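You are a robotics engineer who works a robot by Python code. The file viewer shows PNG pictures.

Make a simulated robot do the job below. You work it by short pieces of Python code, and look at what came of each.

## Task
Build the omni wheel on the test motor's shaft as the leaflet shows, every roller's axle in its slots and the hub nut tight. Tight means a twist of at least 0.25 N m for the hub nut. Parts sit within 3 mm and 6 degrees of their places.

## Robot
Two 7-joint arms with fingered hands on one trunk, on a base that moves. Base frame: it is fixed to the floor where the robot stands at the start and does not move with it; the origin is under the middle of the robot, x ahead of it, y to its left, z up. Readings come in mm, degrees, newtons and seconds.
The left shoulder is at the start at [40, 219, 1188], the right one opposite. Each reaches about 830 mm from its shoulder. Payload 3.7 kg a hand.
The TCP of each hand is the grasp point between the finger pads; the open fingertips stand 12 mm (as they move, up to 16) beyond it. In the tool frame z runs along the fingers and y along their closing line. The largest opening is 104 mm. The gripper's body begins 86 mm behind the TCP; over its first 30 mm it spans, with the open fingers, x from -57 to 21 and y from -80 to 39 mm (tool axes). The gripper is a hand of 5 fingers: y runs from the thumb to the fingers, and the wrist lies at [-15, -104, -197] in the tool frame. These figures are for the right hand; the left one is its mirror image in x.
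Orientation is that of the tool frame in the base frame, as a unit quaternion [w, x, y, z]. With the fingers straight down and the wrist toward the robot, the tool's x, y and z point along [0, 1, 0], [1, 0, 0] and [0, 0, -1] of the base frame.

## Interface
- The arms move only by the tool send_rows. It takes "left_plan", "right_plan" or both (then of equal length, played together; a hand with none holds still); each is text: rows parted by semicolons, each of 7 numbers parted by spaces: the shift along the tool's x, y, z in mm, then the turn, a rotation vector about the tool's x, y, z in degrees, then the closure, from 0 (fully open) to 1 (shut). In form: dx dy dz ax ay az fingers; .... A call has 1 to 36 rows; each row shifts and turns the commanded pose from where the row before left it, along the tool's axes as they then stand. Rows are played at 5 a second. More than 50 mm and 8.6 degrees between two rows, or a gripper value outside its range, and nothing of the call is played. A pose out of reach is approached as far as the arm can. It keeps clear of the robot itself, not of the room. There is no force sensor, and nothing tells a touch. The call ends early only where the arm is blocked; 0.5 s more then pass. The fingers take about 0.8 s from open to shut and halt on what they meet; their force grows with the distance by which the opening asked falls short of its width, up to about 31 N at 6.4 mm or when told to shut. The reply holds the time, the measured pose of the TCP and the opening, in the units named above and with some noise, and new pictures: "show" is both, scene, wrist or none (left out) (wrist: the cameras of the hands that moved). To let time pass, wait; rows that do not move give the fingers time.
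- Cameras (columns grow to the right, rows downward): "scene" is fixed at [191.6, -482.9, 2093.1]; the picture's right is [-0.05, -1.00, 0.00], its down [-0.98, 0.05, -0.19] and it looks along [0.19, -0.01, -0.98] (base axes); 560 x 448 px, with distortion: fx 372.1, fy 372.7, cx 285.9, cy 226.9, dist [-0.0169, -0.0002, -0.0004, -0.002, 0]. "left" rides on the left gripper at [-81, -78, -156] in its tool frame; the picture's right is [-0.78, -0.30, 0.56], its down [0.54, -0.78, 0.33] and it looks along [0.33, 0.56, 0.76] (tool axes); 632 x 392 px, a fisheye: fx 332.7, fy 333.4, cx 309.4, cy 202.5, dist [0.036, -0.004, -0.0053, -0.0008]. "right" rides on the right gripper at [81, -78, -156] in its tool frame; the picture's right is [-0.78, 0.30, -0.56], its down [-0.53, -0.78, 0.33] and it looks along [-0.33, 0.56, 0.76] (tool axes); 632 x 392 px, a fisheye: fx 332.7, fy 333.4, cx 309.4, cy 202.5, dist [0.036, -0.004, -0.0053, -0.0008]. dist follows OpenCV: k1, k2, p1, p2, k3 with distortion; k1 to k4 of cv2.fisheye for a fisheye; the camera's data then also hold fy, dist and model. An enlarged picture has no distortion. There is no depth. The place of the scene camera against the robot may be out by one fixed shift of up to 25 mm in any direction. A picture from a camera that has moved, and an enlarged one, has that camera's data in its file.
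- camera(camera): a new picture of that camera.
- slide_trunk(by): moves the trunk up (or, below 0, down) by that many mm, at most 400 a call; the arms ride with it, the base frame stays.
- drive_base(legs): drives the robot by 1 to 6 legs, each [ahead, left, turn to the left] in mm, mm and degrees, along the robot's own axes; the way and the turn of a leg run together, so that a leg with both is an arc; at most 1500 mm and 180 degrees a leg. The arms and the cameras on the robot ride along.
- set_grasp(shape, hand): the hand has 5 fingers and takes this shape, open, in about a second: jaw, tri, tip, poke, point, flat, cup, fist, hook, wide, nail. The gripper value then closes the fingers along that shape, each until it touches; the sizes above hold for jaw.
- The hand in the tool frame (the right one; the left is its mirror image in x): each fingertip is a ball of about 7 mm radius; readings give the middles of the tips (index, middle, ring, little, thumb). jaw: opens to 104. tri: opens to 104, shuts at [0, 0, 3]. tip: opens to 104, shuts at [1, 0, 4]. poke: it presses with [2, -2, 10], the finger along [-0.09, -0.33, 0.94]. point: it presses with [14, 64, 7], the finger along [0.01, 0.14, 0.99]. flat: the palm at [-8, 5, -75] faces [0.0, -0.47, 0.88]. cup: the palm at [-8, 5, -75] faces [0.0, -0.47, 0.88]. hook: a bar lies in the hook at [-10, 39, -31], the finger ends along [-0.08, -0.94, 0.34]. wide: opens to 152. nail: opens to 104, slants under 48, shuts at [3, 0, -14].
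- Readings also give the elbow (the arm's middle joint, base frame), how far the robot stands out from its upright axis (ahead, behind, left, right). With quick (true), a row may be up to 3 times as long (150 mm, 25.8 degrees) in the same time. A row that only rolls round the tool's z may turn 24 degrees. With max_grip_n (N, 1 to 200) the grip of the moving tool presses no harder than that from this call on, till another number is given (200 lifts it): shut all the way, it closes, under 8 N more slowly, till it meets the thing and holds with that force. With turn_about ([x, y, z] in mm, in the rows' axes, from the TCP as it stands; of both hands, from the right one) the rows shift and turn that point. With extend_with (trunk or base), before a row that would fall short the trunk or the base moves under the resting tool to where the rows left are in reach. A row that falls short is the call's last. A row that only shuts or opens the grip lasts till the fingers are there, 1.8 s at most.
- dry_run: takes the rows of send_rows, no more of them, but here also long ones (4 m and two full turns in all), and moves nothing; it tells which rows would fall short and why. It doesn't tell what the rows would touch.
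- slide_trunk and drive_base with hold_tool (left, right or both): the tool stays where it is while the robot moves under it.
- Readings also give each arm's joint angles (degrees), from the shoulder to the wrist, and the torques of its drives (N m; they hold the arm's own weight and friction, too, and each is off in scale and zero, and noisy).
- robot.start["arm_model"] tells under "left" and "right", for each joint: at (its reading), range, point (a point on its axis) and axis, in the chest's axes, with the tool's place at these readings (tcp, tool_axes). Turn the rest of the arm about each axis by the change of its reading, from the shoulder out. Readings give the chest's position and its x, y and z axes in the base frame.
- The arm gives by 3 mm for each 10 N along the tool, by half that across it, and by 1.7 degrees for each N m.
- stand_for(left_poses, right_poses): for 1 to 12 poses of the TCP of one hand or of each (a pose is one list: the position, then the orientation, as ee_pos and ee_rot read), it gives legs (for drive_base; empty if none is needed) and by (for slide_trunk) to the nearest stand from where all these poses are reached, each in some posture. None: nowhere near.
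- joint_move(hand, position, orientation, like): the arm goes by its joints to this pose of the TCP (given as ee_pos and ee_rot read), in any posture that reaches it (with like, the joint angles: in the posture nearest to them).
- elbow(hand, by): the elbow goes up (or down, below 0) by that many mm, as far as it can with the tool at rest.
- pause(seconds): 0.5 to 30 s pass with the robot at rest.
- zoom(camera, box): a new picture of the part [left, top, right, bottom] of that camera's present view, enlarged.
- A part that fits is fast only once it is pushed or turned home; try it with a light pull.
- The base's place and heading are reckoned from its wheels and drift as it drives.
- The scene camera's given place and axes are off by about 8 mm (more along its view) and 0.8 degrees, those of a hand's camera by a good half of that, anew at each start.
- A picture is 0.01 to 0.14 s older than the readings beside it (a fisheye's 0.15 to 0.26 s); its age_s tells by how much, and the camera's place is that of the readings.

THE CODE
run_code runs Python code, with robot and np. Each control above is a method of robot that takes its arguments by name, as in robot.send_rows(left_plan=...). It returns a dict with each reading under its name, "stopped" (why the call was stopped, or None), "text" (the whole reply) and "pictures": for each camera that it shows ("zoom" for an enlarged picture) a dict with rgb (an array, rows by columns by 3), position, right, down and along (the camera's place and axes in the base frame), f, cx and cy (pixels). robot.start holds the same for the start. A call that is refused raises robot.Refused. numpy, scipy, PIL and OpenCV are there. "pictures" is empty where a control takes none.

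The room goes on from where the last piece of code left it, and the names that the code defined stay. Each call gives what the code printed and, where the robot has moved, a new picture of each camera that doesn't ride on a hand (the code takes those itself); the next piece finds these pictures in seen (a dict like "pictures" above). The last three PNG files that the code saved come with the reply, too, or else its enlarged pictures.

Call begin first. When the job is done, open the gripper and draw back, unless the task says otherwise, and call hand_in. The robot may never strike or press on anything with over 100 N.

Request:
begin()

```text
The code runs in /workdir/runs/start0.
time_s: 0.0
left_ee_pos: [464.7, -65.8, 1093.2]
left_ee_rot: [-0.001, 0.706, 0.708, 0.0]
left_width: 103.5
left_shape: jaw
left_fingertips: [[-6.0, 58.1, 2.7], [11.1, 59.1, 4.1], [27.9, 59.5, -0.2], [43.3, 57.0, -18.8], [-0.4, -59.1, 2.5]]
left_joint angles: [95.2, 6.7, -76.4, 98.7, 59.5, -102.5, 84.8]
left_joint torques: [15.85, 0.8, 5.63, -0.7, -0.86, 0.17, -0.06]
left_elbow: [355.3, 236.0, 1224.2]
right_ee_pos: [318.8, -387.9, 1135.1]
right_ee_rot: [-0.001, 0.707, 0.707, 0.0]
right_width: 103.8
right_shape: jaw
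right_fingertips: [[6.2, 58.2, 3.1], [-10.4, 58.7, 4.8], [-28.1, 58.9, -0.8], [-42.9, 56.8, -18.0], [0.3, -59.1, 2.5]]
right_joint angles: [20.3, 68.2, 33.2, 131.1, 83.2, -114.9, 30.2]
right_joint torques: [6.61, 15.33, 5.76, -1.21, -0.63, 0.66, 0.24]
right_elbow: [94.8, -518.3, 1094.2]
trunk travel left (down, up): [-425.0, 46.0]
robot x, y, heading: [-1.5, -1.3, -0.0]
stands out: [541.0, 326.0, 292.0, 594.0]
chest position: [2.3, -2.3, 1187.1]
chest axes: [[1.0, 0.0, -0.0017], [0.0, 1.0, 0.0021], [0.0017, -0.0021, 1.0]]
at 0 s; pictures: scene
```

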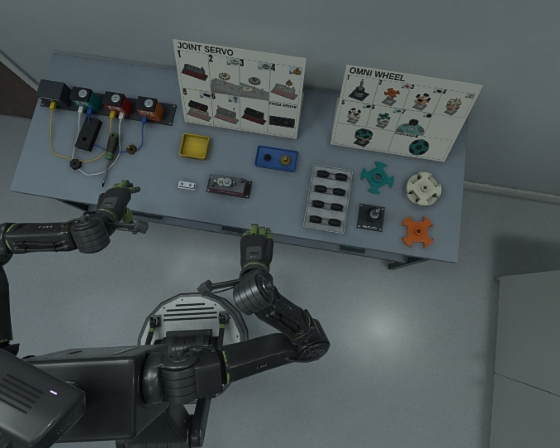

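```python
from PIL import Image
import os
def save(p,name):
    Image.fromarray(np.asarray(p['rgb']).astype('uint8')).save(name)
r=robot.zoom(camera='scene',box=[325,60,490,170]); save(r['pictures']['zoom'],'a.png')
print(r['text'])
r=robot.zoom(camera='scene',box=[295,150,455,260]); save(r['pictures']['zoom'],'b.png')
r=robot.zoom(camera='scene',box=[165,120,315,215]); save(r['pictures']['zoom'],'c.png')
print(robot.start.keys()); print(robot.start['arm_model'])
print({k:v for k,v in r['pictures']['zoom'].items() if k!='rgb'}, r['pictures']['zoom']['rgb'].shape)
```

```text
3.34 times; it has an f, cx and cy of its own
dict_keys(['stopped', 'text', 'time_s', 'left_ee_pos', 'left_ee_rot', 'left_width', 'left_shape', 'left_fingertips', 'left_joint angles', 'left_joint torques', 'left_elbow', 'right_ee_pos', 'right_ee_rot', 'right_width', 'right_shape', 'right_fingertips', 'right_joint angles', 'right_joint torques', 'right_elbow', 'trunk travel left (down, up)', 'robot x, y, heading', 'stands out', 'chest position', 'chest axes', 'pictures', 'arm_model'])
{'left': {'at': [95.22, 6.72, -76.38, 98.67, 59.46, -102.53, 84.76], 'range': [[-66.0, 170.0], [-23.0, 147.0], [-147.0, 147.0], [2.0, 144.0], [-164.0, 164.0], [-115.0, 115.0], [-172.0, 172.0]], 'point': [[38.1, 153.1, 0.3], [38.1, 221.7, 0.2], [132.2, 232.8, 8.9], [353.6, 239.6, 34.2], [367.9, 148.0, 58.4], [356.2, -45.4, 104.2], [389.4, -45.6, 60.4]], 'axis': [[0.0, -1.0, 0.0021], [-0.0926, 0.0021, 0.9957], [-0.9889, -0.1173, -0.0917], [0.1174, -0.2359, -0.9647], [0.0587, 0.9713, -0.2304], [-0.7941, -0.0945, -0.6004], [-0.6032, 0.0023, 0.7976]], 'slides': [False, False, False, False, False, False, False], 'tcp': [461.0, -61.0, -92.8], 'tool_axes': [[-0.0011, 1.0, -0.0037], [1.0, 0.0011, 0.0018], [0.0018, -0.0037, -1.0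]]}, 'right': {'at': [20.35, 68.16, 33.21, 131.12, 83.23, -114.87, 30.18], 'range': [[-66.0, 170.0], [-23.0, 147.0], [-147.0, 147.0], [2.0, 144.0], [-164.0, 164.0], [-115.0, 115.0], [-172.0, 172.0]], 'point': [[38.1, -148.1, 1.0], [38.1, -216.6, 1.1], [50.4, -305.0, -31.9], [91.4, -515.3, -93.5], [136.1, -489.0, -12.9], [210.1, -397.7, 147.8], [243.3, -397.9, 104.0]], 'axis': [[0.0, -1.0, 0.0021], [-0.937, -0.0007, -0.3492], [0.1299, -0.929, -0.3466], [-0.7844, -0.3101, 0.5371], [0.3715, 0.4586, 0.8073], [0.4007, -0.8635, 0.3062], [0.6036, -0.0026, -0.7973]], 'slides': [False, False, False, False, False, False, False], 'tcp': [315.0, -383.4, -49.3], 'tool_axes': [[0.0002, 1.0, -0.0032], [1.0, -0.0002, 0.0023], [0.0023, -0.0032, -1.0]]}}
{'position': array([ 191.6, -482.9, 2093.1]), 'right': array([-0.0497, -0.9988,  0.    ]), 'down': array([-0.9805,  0.0488, -0.1903]), 'along': array([ 0.19  , -0.0095, -0.9817]), 'f': 1388.0, 'cx': 451.1, 'cy': 444.0, 'age_s': 0.119} (445, 560, 3)
at 0 s; pictures: a.png, b.png, c.png
```

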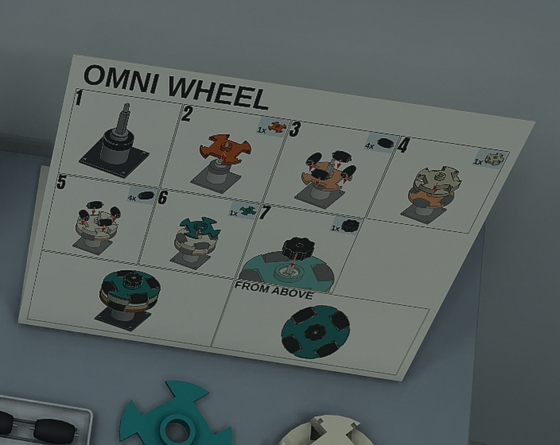

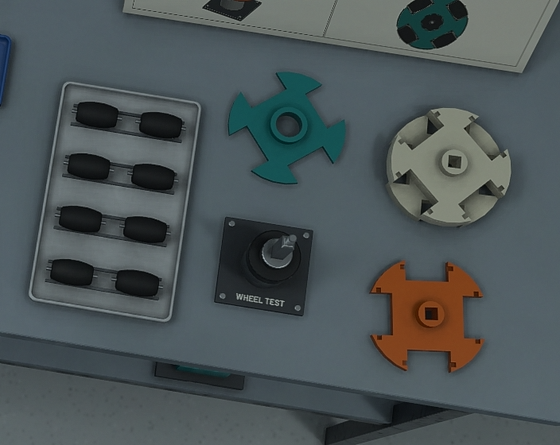

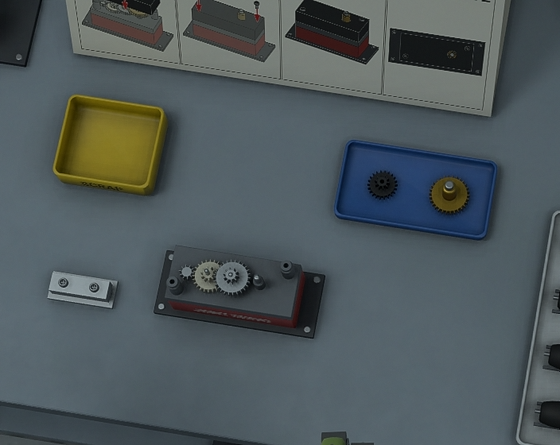

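```python
def Z(box,name,cam='scene',scale=2):
    r=robot.zoom(camera=cam,box=box); p=r['pictures']['zoom']
    im=Image.fromarray(np.asarray(p['rgb']).astype('uint8'))
    if scale!=1: im=im.resize((int(im.width*scale),int(im.height*scale)),Image.LANCZOS)
    im.save(name); return p
Z([340,68,415,128],'a.png');Z([400,72,475,132],'b.png');Z([330,102,440,165],'c.png');
```

```text
at 0 s; pictures: a.png, b.png, c.png
```

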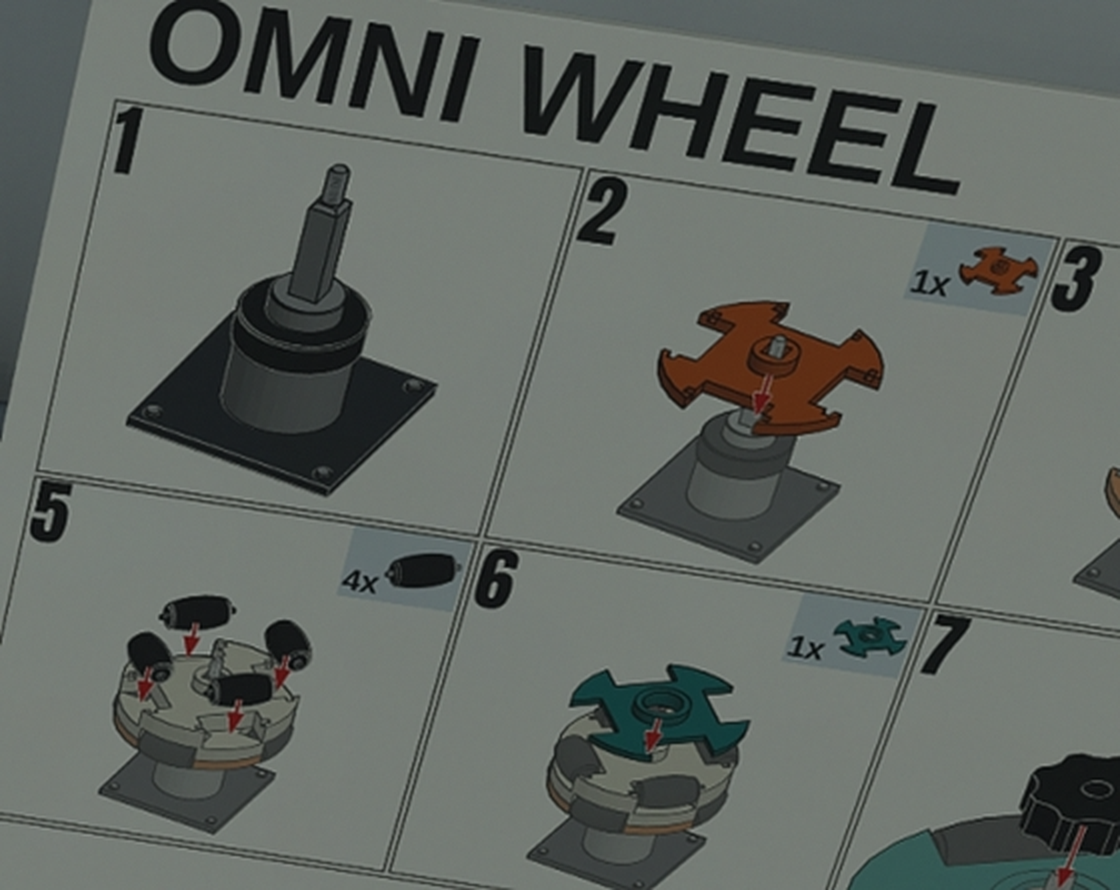

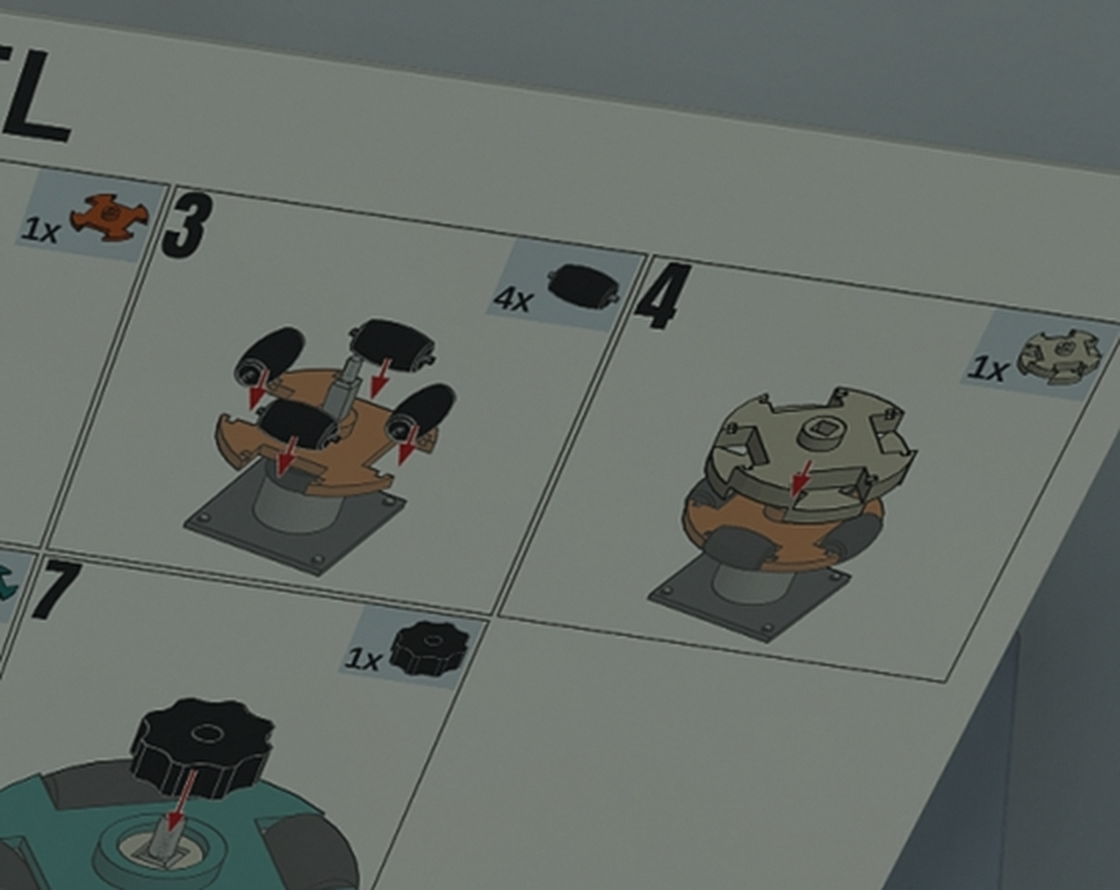

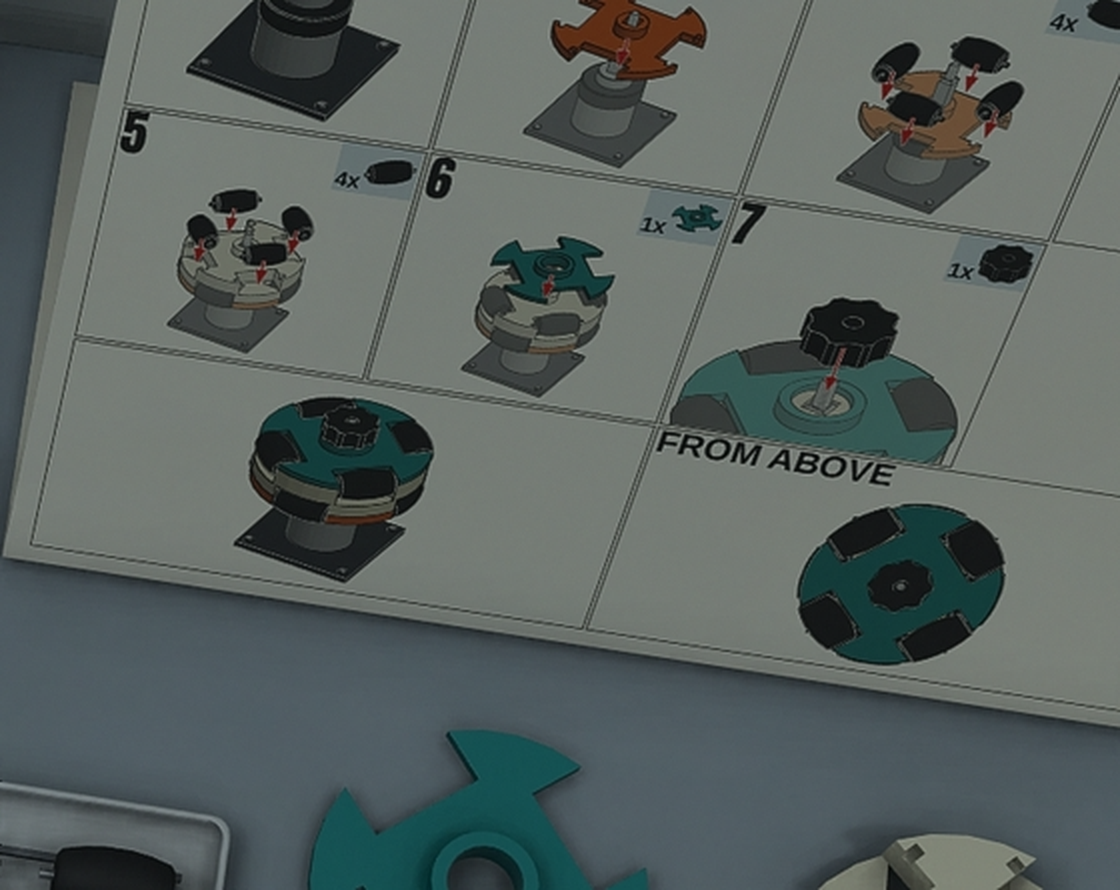

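```python
Z([300,190,460,290],'a.png');Z([0,40,200,230],'b.png');Z([350,155,450,255],'c.png');
```

```text
at 0 s; pictures: a.png, b.png, c.png
```

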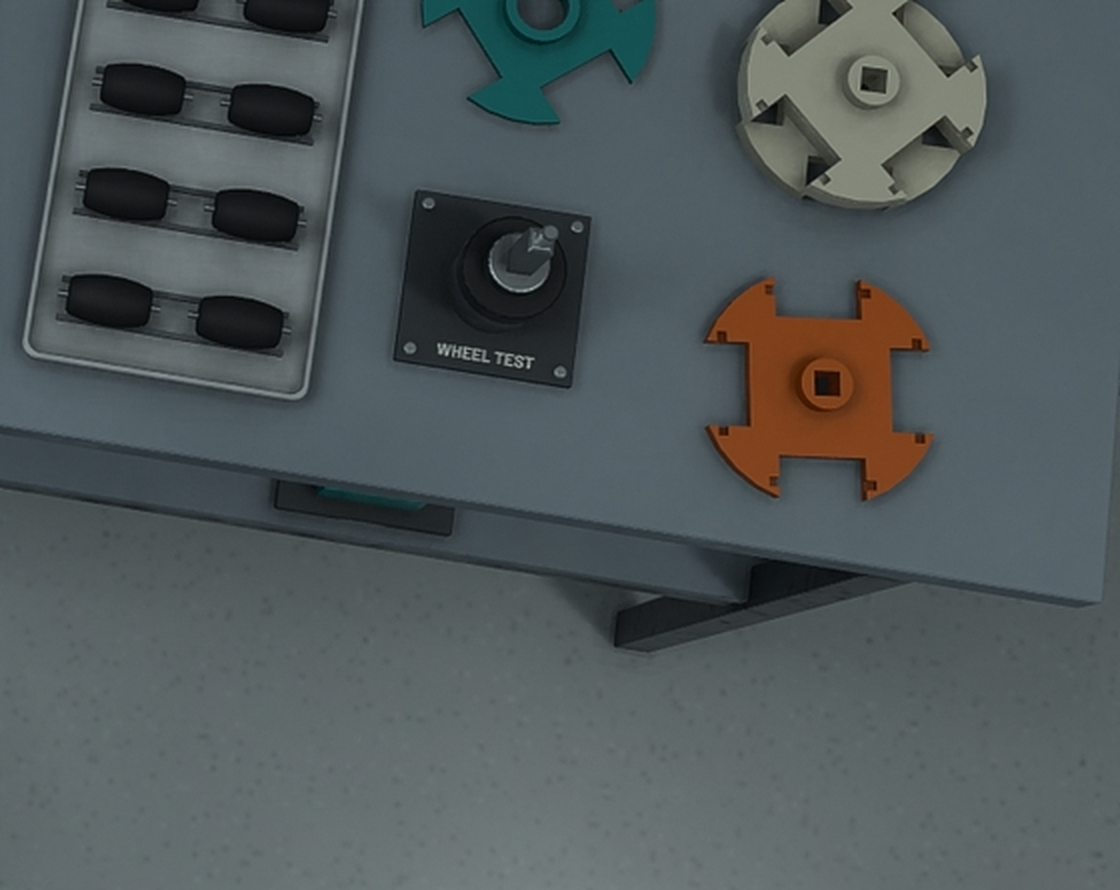

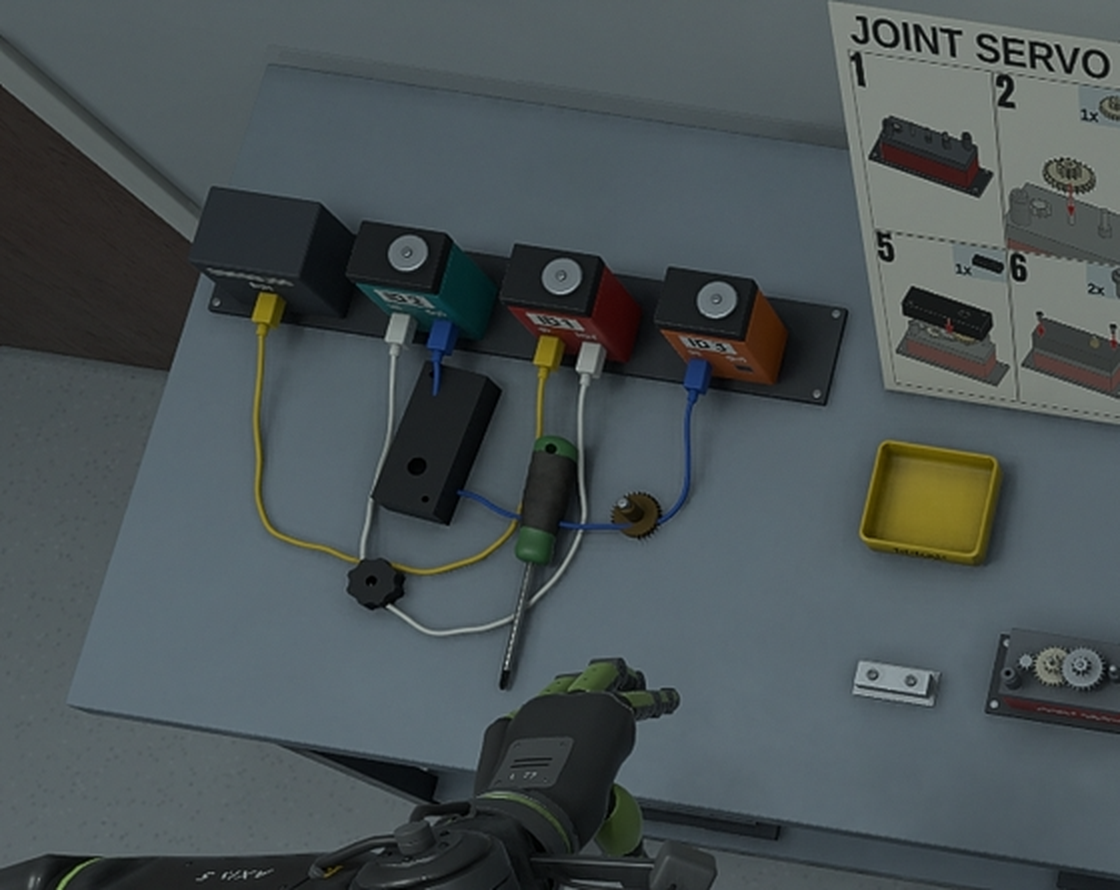

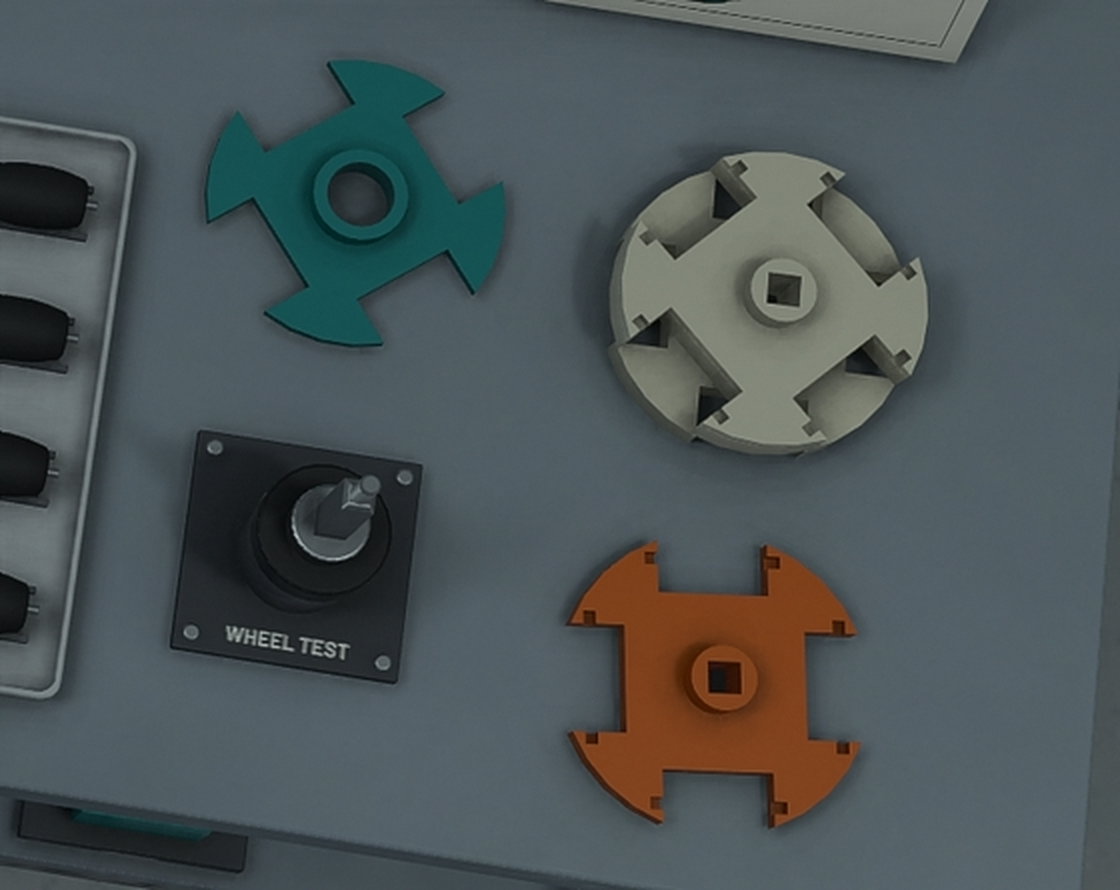

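```python
Z([50,140,110,190],'a.png');Z([300,160,360,240],'b.png');Z([352,195,395,238],'c.png');
```

```text
at 0 s; pictures: a.png, b.png, c.png
```

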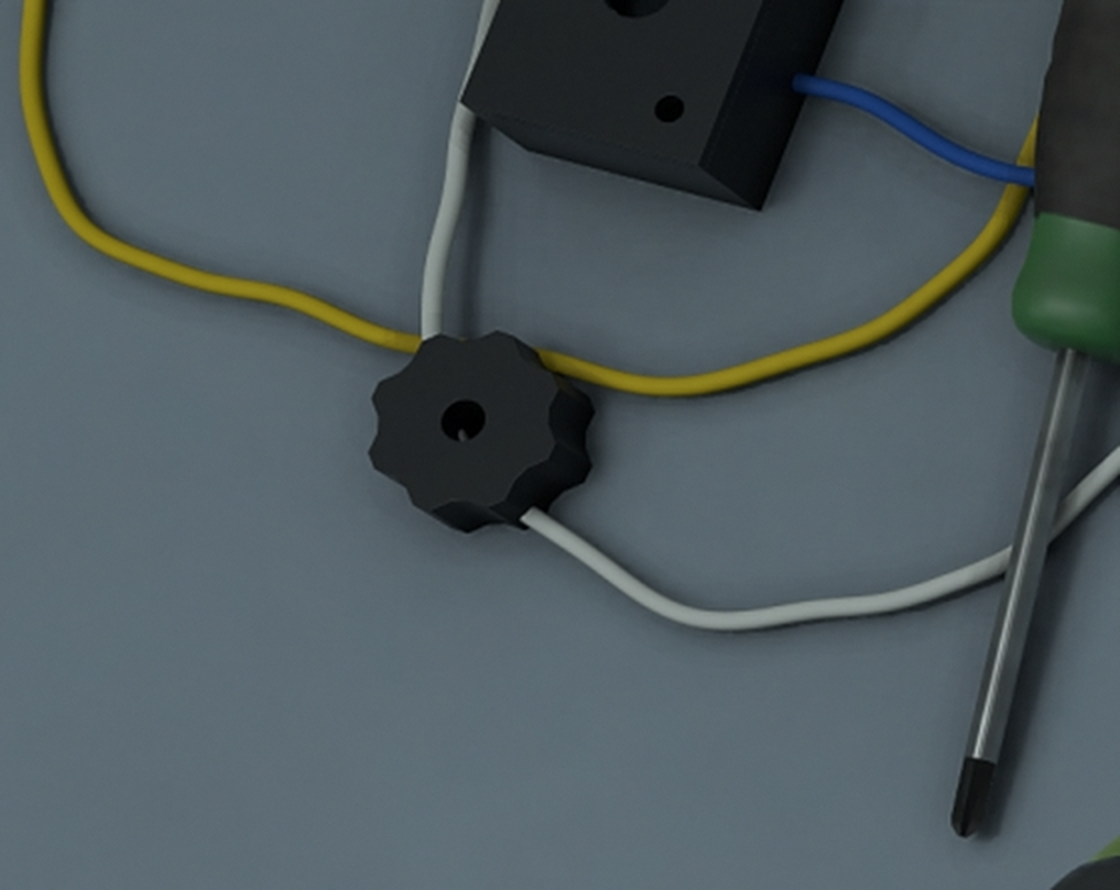

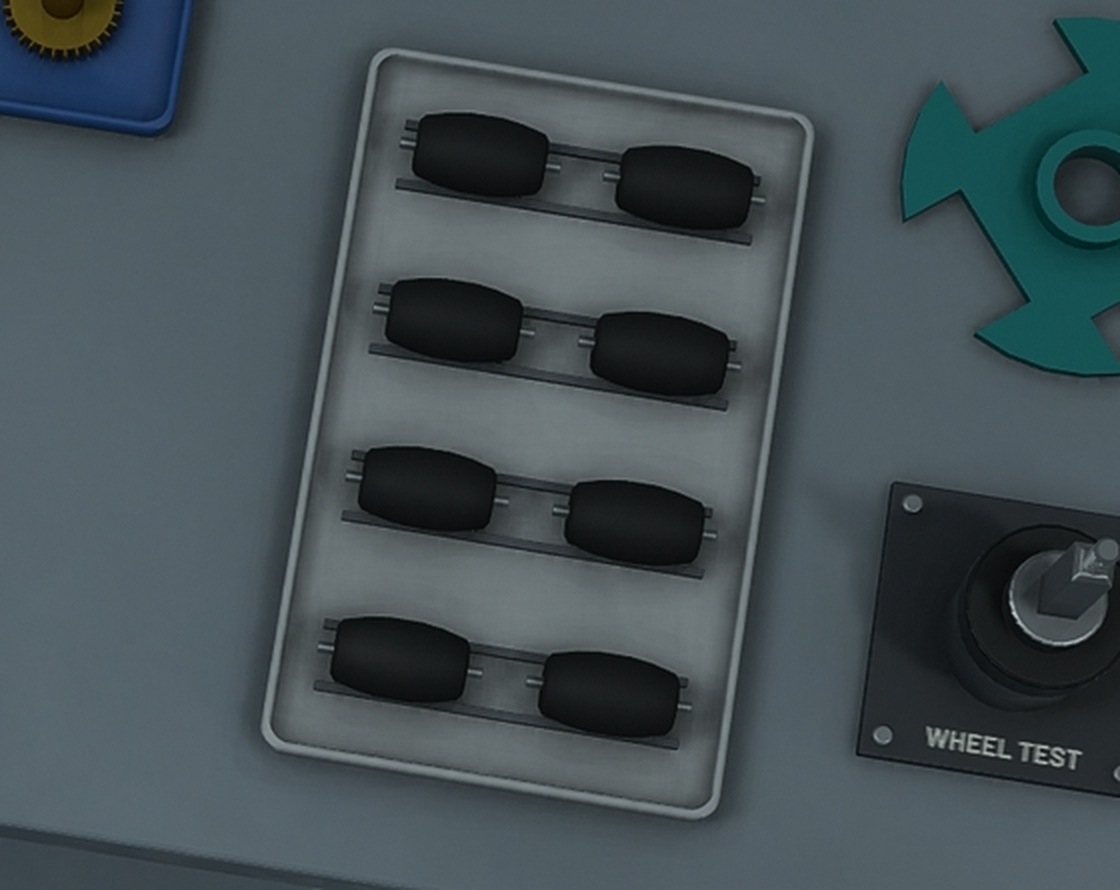

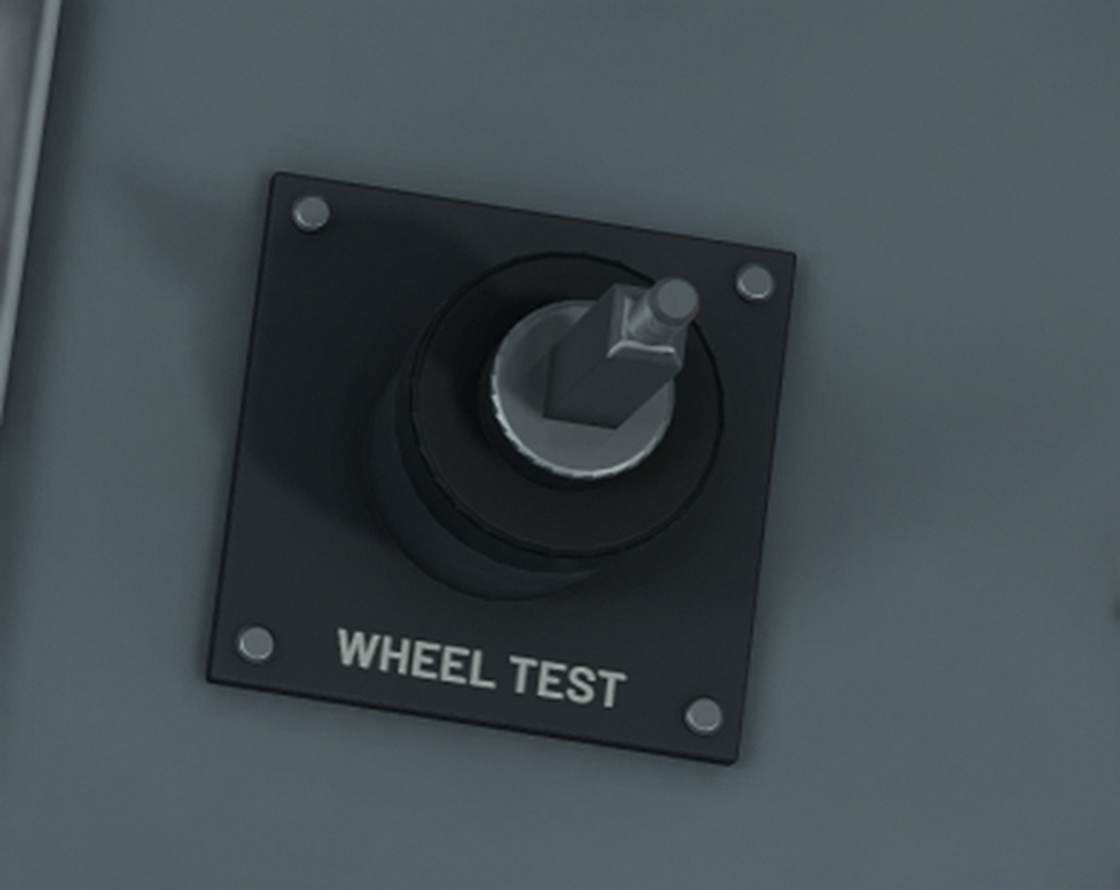

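```python
src = r'''
import numpy as np, cv2, time
from PIL import Image, ImageDraw
from scipy.spatial.transform import Rotation as Rot
np.set_printoptions(precision=2,suppress=True,linewidth=160)
def q2R(q): return Rot.from_quat([q[1],q[2],q[3],q[0]]).as_matrix()
def R2q(R):
    q=Rot.from_matrix(R).as_quat(); return [float(q[3]),float(q[0]),float(q[1]),float(q[2])]
def Rz(d): return Rot.from_euler('z',d,degrees=True).as_matrix()
def Ry(d): return Rot.from_euler('y',d,degrees=True).as_matrix()
def Rx(d): return Rot.from_euler('x',d,degrees=True).as_matrix()
RD=np.array([[0,1,0],[1,0,0],[0,0,-1.]]).T
def camR(p): return np.array([p['right'],p['down'],p['along']],float).T
def ray(p,uv):
    uv=np.atleast_2d(np.array(uv,float))
    fx=p['f']; fy=p.get('fy',fx)
    K=np.array([[fx,0,p['cx']],[0,fy,p['cy']],[0,0,1.]])
    if p.get('dist') is not None:
        D=np.array(p['dist'],float)
        if len(D)==4: n=cv2.fisheye.undistortPoints(uv.reshape(-1,1,2),K,D).reshape(-1,2)
        else: n=cv2.undistortPoints(uv.reshape(-1,1,2),K,D).reshape(-1,2)
    else: n=(uv-[p['cx'],p['cy']])/[fx,fy]
    d=np.c_[n,np.ones(len(n))]@camR(p).T
    return d/np.linalg.norm(d,axis=1,keepdims=True)
def onz(p,uv,z):
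    d=ray(p,uv); o=np.array(p['position'],float)
    P=o+d*((z-o[2])/d[:,2])[:,None]
    return P[0] if np.ndim(uv)==1 else P
def proj(p,P):
    one=np.ndim(P)==1
    P=np.atleast_2d(np.array(P,float)); c=(P-np.array(p['position'],float))@camR(p)
    fx=p['f']; fy=p.get('fy',fx)
    K=np.array([[fx,0,p['cx']],[0,fy,p['cy']],[0,0,1.]])
    if p.get('dist') is not None:
        D=np.array(p['dist'],float)
        if len(D)==4: u=cv2.fisheye.projectPoints(c.reshape(-1,1,3),np.zeros(3),np.zeros(3),K,D)[0].reshape(-1,2)
        else: u=cv2.projectPoints(c.reshape(-1,1,3),np.zeros(3),np.zeros(3),K,D)[0].reshape(-1,2)
    else: u=c[:,:2]/c[:,2:]*[fx,fy]+[p['cx'],p['cy']]
    return u[0] if one else u
def tri(obs):
    A=np.zeros((3,3));b=np.zeros(3)
    for p,uv in obs:
        d=ray(p,uv)[0]; M=np.eye(3)-np.outer(d,d); A+=M; b+=M@np.array(p['position'],float)
    X=np.linalg.solve(A,b)
    res=[np.linalg.norm(np.cross(X-np.array(p['position'],float),ray(p,uv)[0])) for p,uv in obs]
    return X,np.array(res)
def show(p,name,scale=2,gamma=0.75):
    a=np.asarray(p['rgb'] if isinstance(p,dict) else p).astype(float)
    a=(255*(a/255)**gamma).clip(0,255).astype('uint8')
    im=Image.fromarray(a)
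    if scale!=1: im=im.resize((int(im.width*scale),int(im.height*scale)),Image.BICUBIC)
    if name: im.save(name)
    return im
'''
open('/workdir/lib.py','w').write(src) if os.access('/workdir',os.W_OK) else None
exec(src)
r=robot.camera(camera='right'); pr=r['pictures']['right']; show(pr,'a.png')
print(r.keys()); print({k:v for k,v in pr.items() if k!='rgb'})
r=robot.camera(camera='left'); pl=r['pictures']['left']; show(pl,'b.png')
r=robot.camera(camera='scene'); ps=r['pictures']['scene']; show(ps,'c.png')
print({k:v for k,v in ps.items() if k!='rgb'})
print(r['text'])
import time
```

```text
dict_keys(['stopped', 'text', 'taken', 'pictures'])
{'position': array([ 241.4, -307.4, 1290.3]), 'right': array([ 0.3 , -0.78,  0.56]), 'down': array([-0.78, -0.53, -0.33]), 'along': array([ 0.56, -0.33, -0.76]), 'f': 332.7, 'cx': 309.4, 'cy': 202.5, 'fy': 333.4, 'dist': array([ 0.04, -0.  , -0.01, -0.  ]), 'model': 'fisheye', 'age_s': 0.192}
{'position': array([ 191.6, -482.9, 2093.1]), 'right': array([-0.05, -1.  ,  0.  ]), 'down': array([-0.98,  0.05, -0.19]), 'along': array([ 0.19, -0.01, -0.98]), 'f': 372.1, 'cx': 285.9, 'cy': 226.9, 'fy': 372.7, 'dist': array([-0.02, -0.  , -0.  , -0.  ,  0.  ]), 'model': 'radial', 'age_s': 0.119}
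taken
at 0 s; pictures: a.png, b.png, c.png
```

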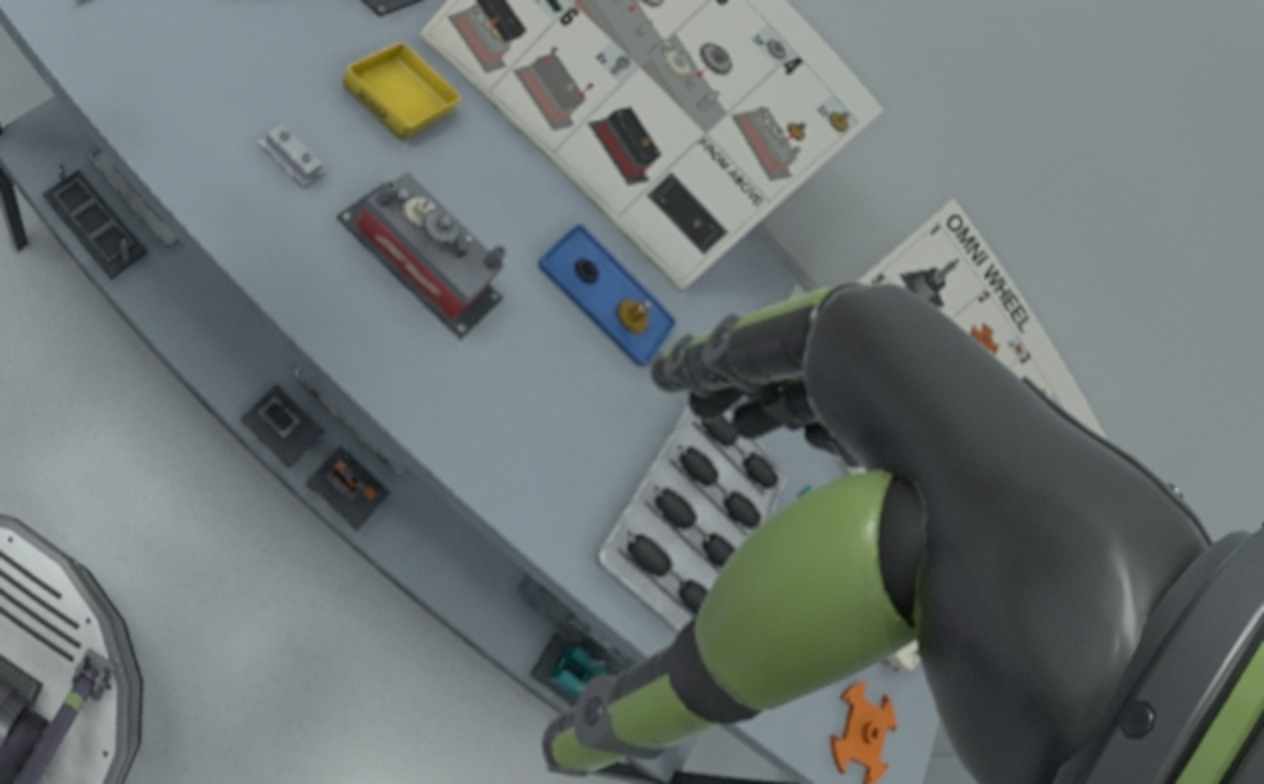

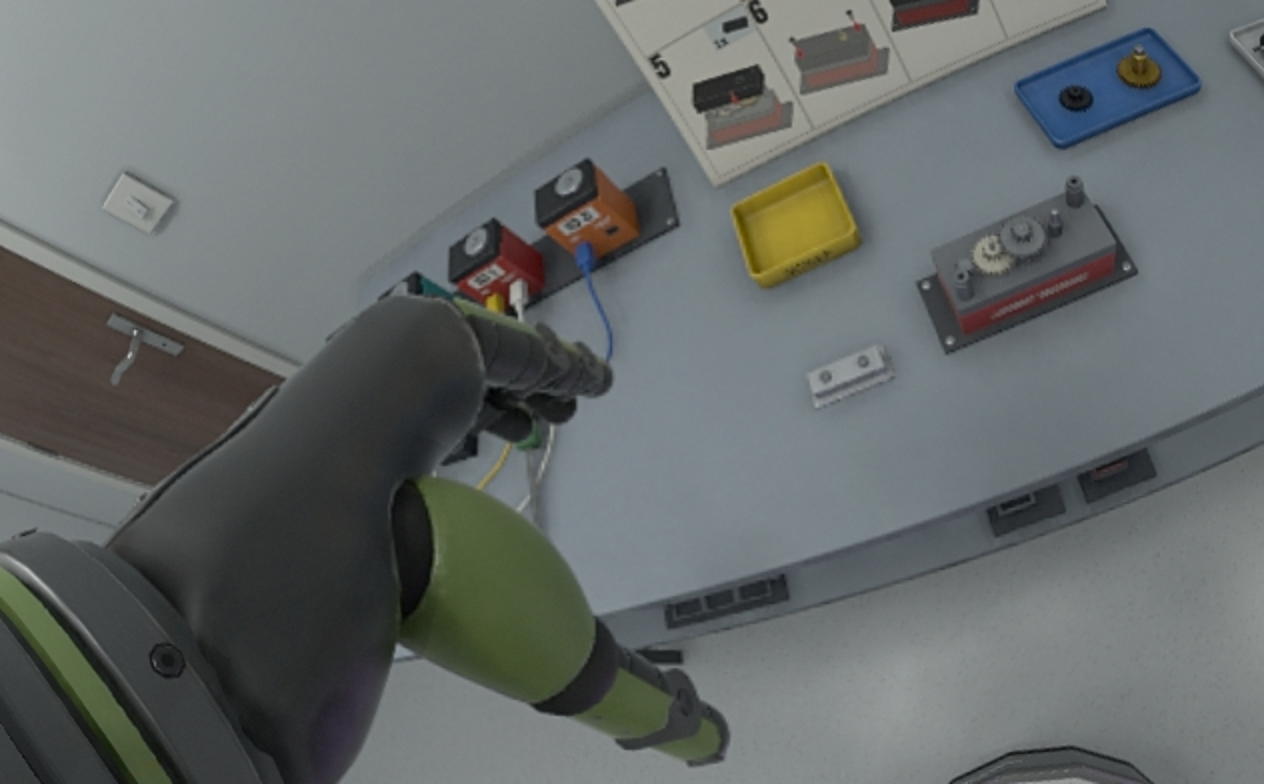

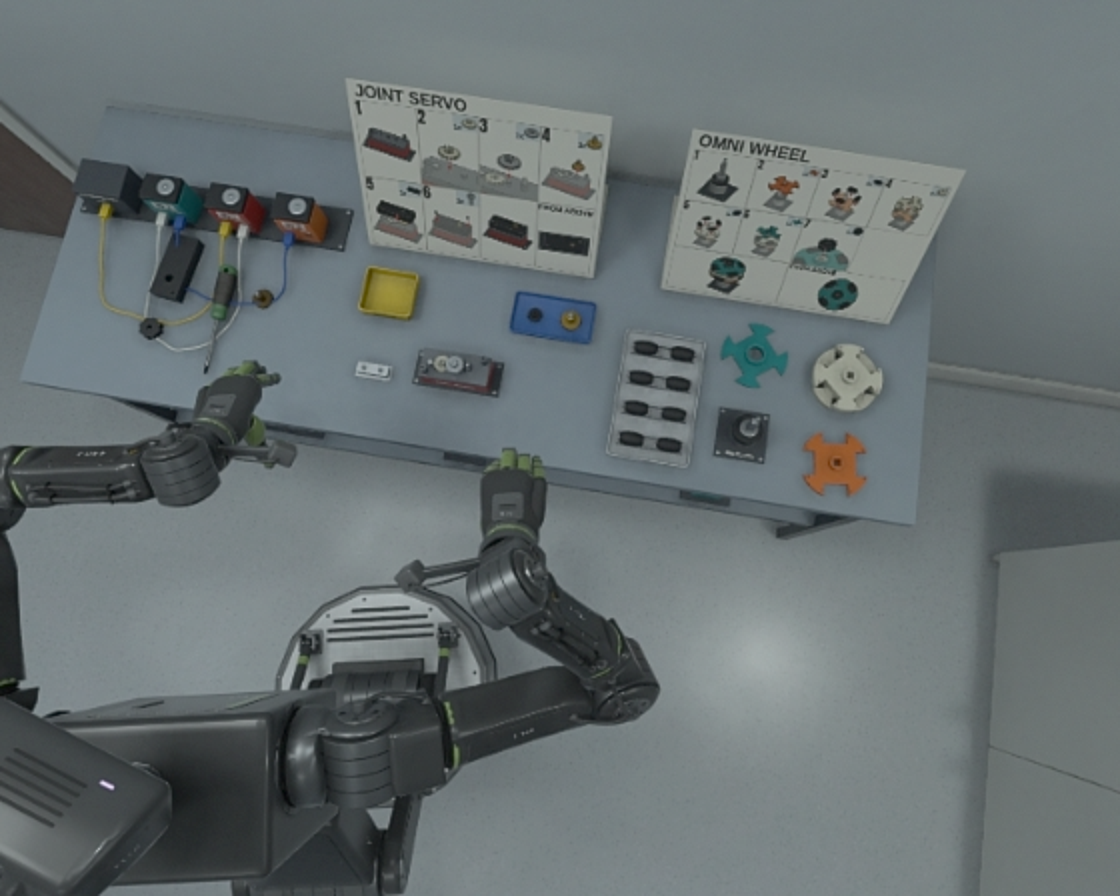

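```python
h=lambda *a: (np.array(a)+.5)/2-.5
print('white jig screw', tri([(pr,h(284,137)),(pl,h(826,376)),(ps,h(365,369))]))
print('black gear', tri([(pr,h(587,268)),(pl,h(1076,97)),(ps,h(535,315))]))
print('jig corner bolt', tri([(pr,h(461,328)),(pl,h(1127,267)),(ps,h(494,391))]))
print('jig corner bolt', tri([(pr,h(346,216)),(pl,h(951,342)),(ps,h(416,380))]))
print('orange', tri([(pr,h(872,733)),(ps,h(837,462))]))
for n,uv in dict(orange=(837,462),cream=(850,376),teal=(757,354),motor=(742,435),r1=(632,439),r8=(683,353),nut=(151,327),c1=(22,380),c2=(914,523),c3=(108,106),c4=(937,250)).items():
    print(n,onz(ps,h(*uv),800))
```

```text
white jig screw (array([ 614.27, -125.94,  820.19]), array([3.22, 6.02, 8.32]))
black gear (array([ 711.36, -433.63,  798.74]), array([8.26, 4.69, 8.21]))
jig corner bolt (array([ 569.88, -355.48,  791.47]), array([5.97, 3.79, 4.97]))
jig corner bolt (array([ 595.74, -213.82,  798.29]), array([5.18, 4.32, 6.82]))
orange (array([ 406.74, -958.85,  811.49]), array([4.06, 4.06]))
orange [ 404.6  -963.75  800.  ]
cream [  561.   -1006.17   800.  ]
teal [ 610.66 -840.9   800.  ]
motor [ 461.74 -799.35  800.  ]
r1 [ 464.22 -602.81  800.  ]
r8 [ 619.09 -706.08  800.  ]
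nut [717.65 264.92 800.  ]
c1 [628.28 494.85 800.  ]
c2 [  290.01 -1086.7    800.  ]
c3 [1180.97  378.35  800.  ]
c4 [  798.35 -1201.86   800.  ]
at 0 s; pictures: none, as the robot has not moved
```

```python
src2=r'''
from scipy.optimize import least_squares
AM=robot.start['arm_model']
def fk(hand,q,allp=False):
    m=AM[hand]; R=np.eye(3); t=np.zeros(3); pts=[]
    for i in range(7):
        a=np.array(m['axis'][i],float); a/=np.linalg.norm(a); p=np.array(m['point'][i],float)
        pts.append(R@p+t)
        Ri=Rot.from_rotvec(a*np.radians(q[i]-m['at'][i])).as_matrix()
        t=R@(p-Ri@p)+t; R=R@Ri
    P=R@np.array(m['tcp'])+t; Rt=R@np.array(m['tool_axes']).T
    return (P,Rt,np.array(pts)) if allp else (P,Rt)
def ik(hand,P,R,q0,w=0.02,margin=2):
    rg=np.array(AM[hand]['range']); lo=rg[:,0]+margin; hi=rg[:,1]-margin
    q0=np.clip(q0,lo+.01,hi-.01)
    def f(q):
        p,r=fk(hand,q)
        return np.r_[p-P,Rot.from_matrix(r@R.T).as_rotvec()*200,w*(q-q0)]
    s=least_squares(f,q0,bounds=(lo,hi),max_nfev=60)
    return s.x,np.linalg.norm(s.fun[:6])
'''
exec(src2)
for hand in ['right','left']:
    q=np.array(AM[hand]['at']); P,R,pts=fk(hand,q,True); print(hand,P,pts[3]-pts[1],np.linalg.norm(pts[3]-pts[1]),np.linalg.norm(pts[5]-pts[3]), R.T@(pts[5]-P), R.T@(pts[6]-P), R.T@np.array(AM[hand]['axis'][6]))
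t=time.time()
for dz in [0,-100]:
  for X,Y in [(450,-150),(500,-150),(500,-50),(500,-250),(550,-150)]:
    out=[]
    for sgn in [1,-1]:
        q=np.array(AM['right']['at']); ok=None
        for yaw in range(0,200,15):
            q,e=ik('right',np.array([X,Y,880-1187-dz]),Rz(sgn*yaw)@RD,q)
            if e>1: break
            ok=sgn*yaw
        out.append(ok)
    print(dz,X,Y,out)
print(time.time()-t)
```

```text
right [ 315.  -383.4  -49.3] [  53.3 -298.7  -94.6] 317.8234415520667 293.50492329771913 [ -14.95 -104.44 -197.3 ] [ -15.    -71.34 -153.42] [0.  0.6 0.8]
left [461.  -61.  -92.8] [315.5  17.9  34. ] 317.83118160432275 293.4821289278105 [  14.99 -104.43 -197.25] [  14.91  -71.31 -153.39] [ 0.  -0.6 -0.8]
0 450 -150 [195, -60]
0 500 -150 [195, -75]
0 500 -50 [195, -60]
0 500 -250 [195, -105]
0 550 -150 [135, -90]
-100 450 -150 [195, -120]
-100 500 -150 [195, -135]
-100 500 -50 [195, -120]
-100 500 -250 [195, -135]
-100 550 -150 [150, -135]
11.881728649139404
at 0 s; pictures: none, as the robot has not moved
```

```python
src3=r'''
ST={}
def upd(r):
    for k,v in r.items():
        if k not in('pictures','text'): ST[k]=v
    if r.get('stopped'): print('STOPPED:',r['stopped'])
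    return r
def pose(hand): return np.array(ST[hand+'_ee_pos'],float), q2R(ST[hand+'_ee_rot'])
GR={'left':0.0,'right':0.0}
def rows_between(P0,R0,P1,R1,g0,g1,step=30,astep=7,n=None):
    rv=Rot.from_matrix(R0.T@R1).as_rotvec(); ang=np.degrees(np.linalg.norm(rv))
    if n is None: n=int(max(1,np.ceil(np.linalg.norm(P1-P0)/step-1e-6),np.ceil(ang/astep-1e-6)))
    rows=[];R=R0.copy()
    for i in range(n):
        d=R.T@((P1-P0)/n); rows.append(list(d)+list(np.degrees(rv/n))+[g0+(g1-g0)*(i+1)/n]); R=R@Rot.from_rotvec(rv/n).as_matrix()
    return rows
def fmt(rows): return '; '.join(' '.join('%.4f'%x for x in r) for r in rows)
def play(hand,rows,**kw):
    r=None
    for i in range(0,len(rows),36):
        r=upd(robot.send_rows(**{hand+'_plan':fmt(rows[i:i+36])},**kw)); GR[hand]=rows[i:i+36][-1][6]
        if r.get('stopped'): print(r['text'][:400]); break
    return r
def move(hand,P=None,R=None,g=None,step=30,astep=7,**kw):
    P0,R0=pose(hand); P=P0 if P is None else np.array(P,float); R=R0 if R is None else R
    g=GR[hand] if g is None else g
    return play(hand,rows_between(P0,R0,P,R,GR[hand],g,step,astep),**kw)
def rel(hand,d=(0,0,0),rv=(0,0,0),g=None,step=30,astep=7,**kw):
    P0,R0=pose(hand); g=GR[hand] if g is None else g
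    return play(hand,rows_between(P0,R0,P0+np.array(d,float),Rot.from_rotvec(np.radians(rv)).as_matrix()@R0,GR[hand],g,step,astep),**kw)
def grip(hand,g,n=1,**kw):
    g0=GR[hand]; return play(hand,[[0]*6+[g0+(g-g0)*(i+1)/n] for i in range(n)],**kw)
def ypr(R):
    return Rot.from_matrix(R@RD.T).as_euler('ZYX',degrees=True)
def st(hand):
    P,R=pose(hand); print(hand,'P',P,'ypr',ypr(R),'w',ST[hand+'_width'],'q',np.round(ST[hand+'_joint angles']).astype(int).tolist(),'t',ST['time_s'])
def cam(c): return robot.camera(camera=c)['pictures'][c]
def zoom(c,box): return robot.zoom(camera=c,box=[float(b) for b in box])['pictures']['zoom']
'''
exec(src3)
L=[]
for i in range(8):
    r=upd(robot.pause(seconds=0.5)); P,R=pose('right'); L.append(np.r_[P,ypr(R),r['right_width']])
print(np.array(L)); print(r['right_ee_pos'],r['right_ee_rot'],r['right_joint angles'])
for i in range(4):
    p=cam('right'); print([float(x) for x in p['position']],[float(x) for x in p['along']])
print([float(x) for x in p['dist']])
r=upd(robot.drive_base(legs=[[0,0,-12],[90,130,0]])); print(r['text'])
```

```text
[[ 319.1  -388.1  1134.8     0.      0.08    0.08  103.8 ]
 [ 319.   -388.1  1134.7     0.      0.08    0.08  103.8 ]
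 [ 319.   -388.   1134.8     0.      0.08    0.08  103.8 ]
 [ 319.   -388.1  1134.8     0.      0.08    0.08  103.8 ]
 [ 319.   -388.1  1134.8     0.      0.08    0.08  103.8 ]
 [ 319.   -388.1  1134.8     0.      0.08    0.08  103.8 ]
 [ 319.   -388.1  1134.8     0.      0.08    0.08  103.8 ]
 [ 319.   -388.1  1134.8     0.      0.08    0.08  103.8 ]]
[319.0, -388.1, 1134.8] [-0.001, 0.707, 0.707, 0.0] [20.3, 68.1, 33.2, 131.0, 83.2, -114.9, 30.1]
[241.7, -307.8, 1290.1] [0.5552, -0.3316, -0.7627]
[241.7, -307.8, 1290.1] [0.5552, -0.3316, -0.7627]
[241.7, -307.8, 1290.1] [0.5552, -0.3316, -0.7627]
[241.7, -307.8, 1290.1] [0.5552, -0.3316, -0.7627]
[0.036, -0.004, -0.0053, -0.0008]
time_s: 6.9
left_ee_pos: [556.9, -49.6, 1091.7]
left_ee_rot: [-0.001, 0.776, 0.63, -0.001]
left_width: 103.5
left_shape: jaw
left_fingertips: [[-6.0, 58.1, 2.7], [11.1, 59.1, 4.1], [27.9, 59.5, -0.2], [43.3, 57.0, -18.8], [-0.4, -59.1, 2.5]]
left_joint angles: [95.2, 6.7, -76.4, 98.6, 59.5, -102.6, 84.7]
left_joint torques: [16.24, 0.51, 5.9, -0.74, -0.88, 0.03, -0.03]
left_elbow: [511.6, 265.5, 1224.1]
right_ee_pos: [348.6, -334.2, 1134.8]
right_ee_rot: [-0.001, 0.777, 0.63, 0.0]
right_width: 103.8
right_shape: jaw
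right_fingertips: [[6.2, 58.2, 3.1], [-10.4, 58.7, 4.8], [-28.1, 58.9, -0.8], [-42.9, 56.8, -18.0], [0.3, -59.1, 2.5]]
right_joint angles: [20.4, 68.2, 33.2, 131.1, 83.3, -114.9, 30.1]
right_joint torques: [6.2, 15.45, 5.54, -1.62, -0.64, 0.57, 0.17]
right_elbow: [101.1, -414.9, 1092.9]
trunk travel left (down, up): [-425.0, 46.0]
robot x, y, heading: [112.9, 117.1, -11.9]
stands out: [541.0, 326.0, 292.0, 594.0]
chest position: [117.6, 108.1, 1187.6]
chest axes: [[0.9784, -0.2069, -0.0021], [0.2069, 0.9784, 0.0014], [0.0017, -0.0018, 1.0]]
at 7 s; pictures: scene
```

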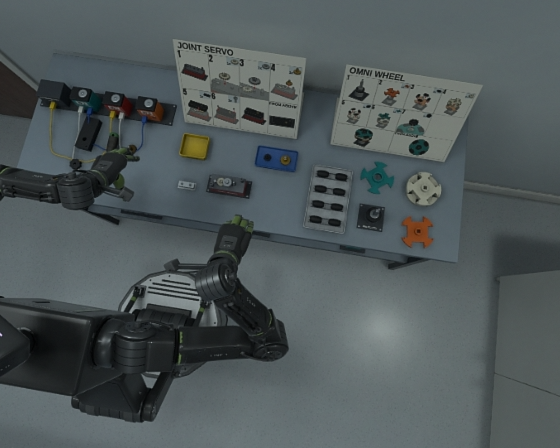

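```python
r=upd(robot.slide_trunk(by=-60)); st('left'); st('right')
r=move('left',[640,300,1030],Rz(-12)@RD); st('left')
p1=cam('left'); show(p1,'a.png'); print(proj(p1,[712,257,810]))
print(ST['chest position'],ST['robot x, y, heading'])
```

```text
left P [ 556.5  -49.1 1033.5] ypr [-11.86   0.02   0.16] w 103.5 q [96, 7, -76, 98, 60, -102, 85] t 8.2
right P [ 348.9 -335.1 1075.9] ypr [-12.02   0.09   0.07] w 103.8 q [21, 68, 33, 131, 83, -115, 30] t 8.2
left P [ 639.3  302.2 1028.1] ypr [-11.86   0.02   0.16] w 103.7 q [89, 69, -69, 117, 72, -83, 47] t 11.5
[409.04 228.4 ]
[115.9, 108.6, 1128.7] [112.9, 117.0, -12.0]
at 12 s; pictures: scene, a.png
```

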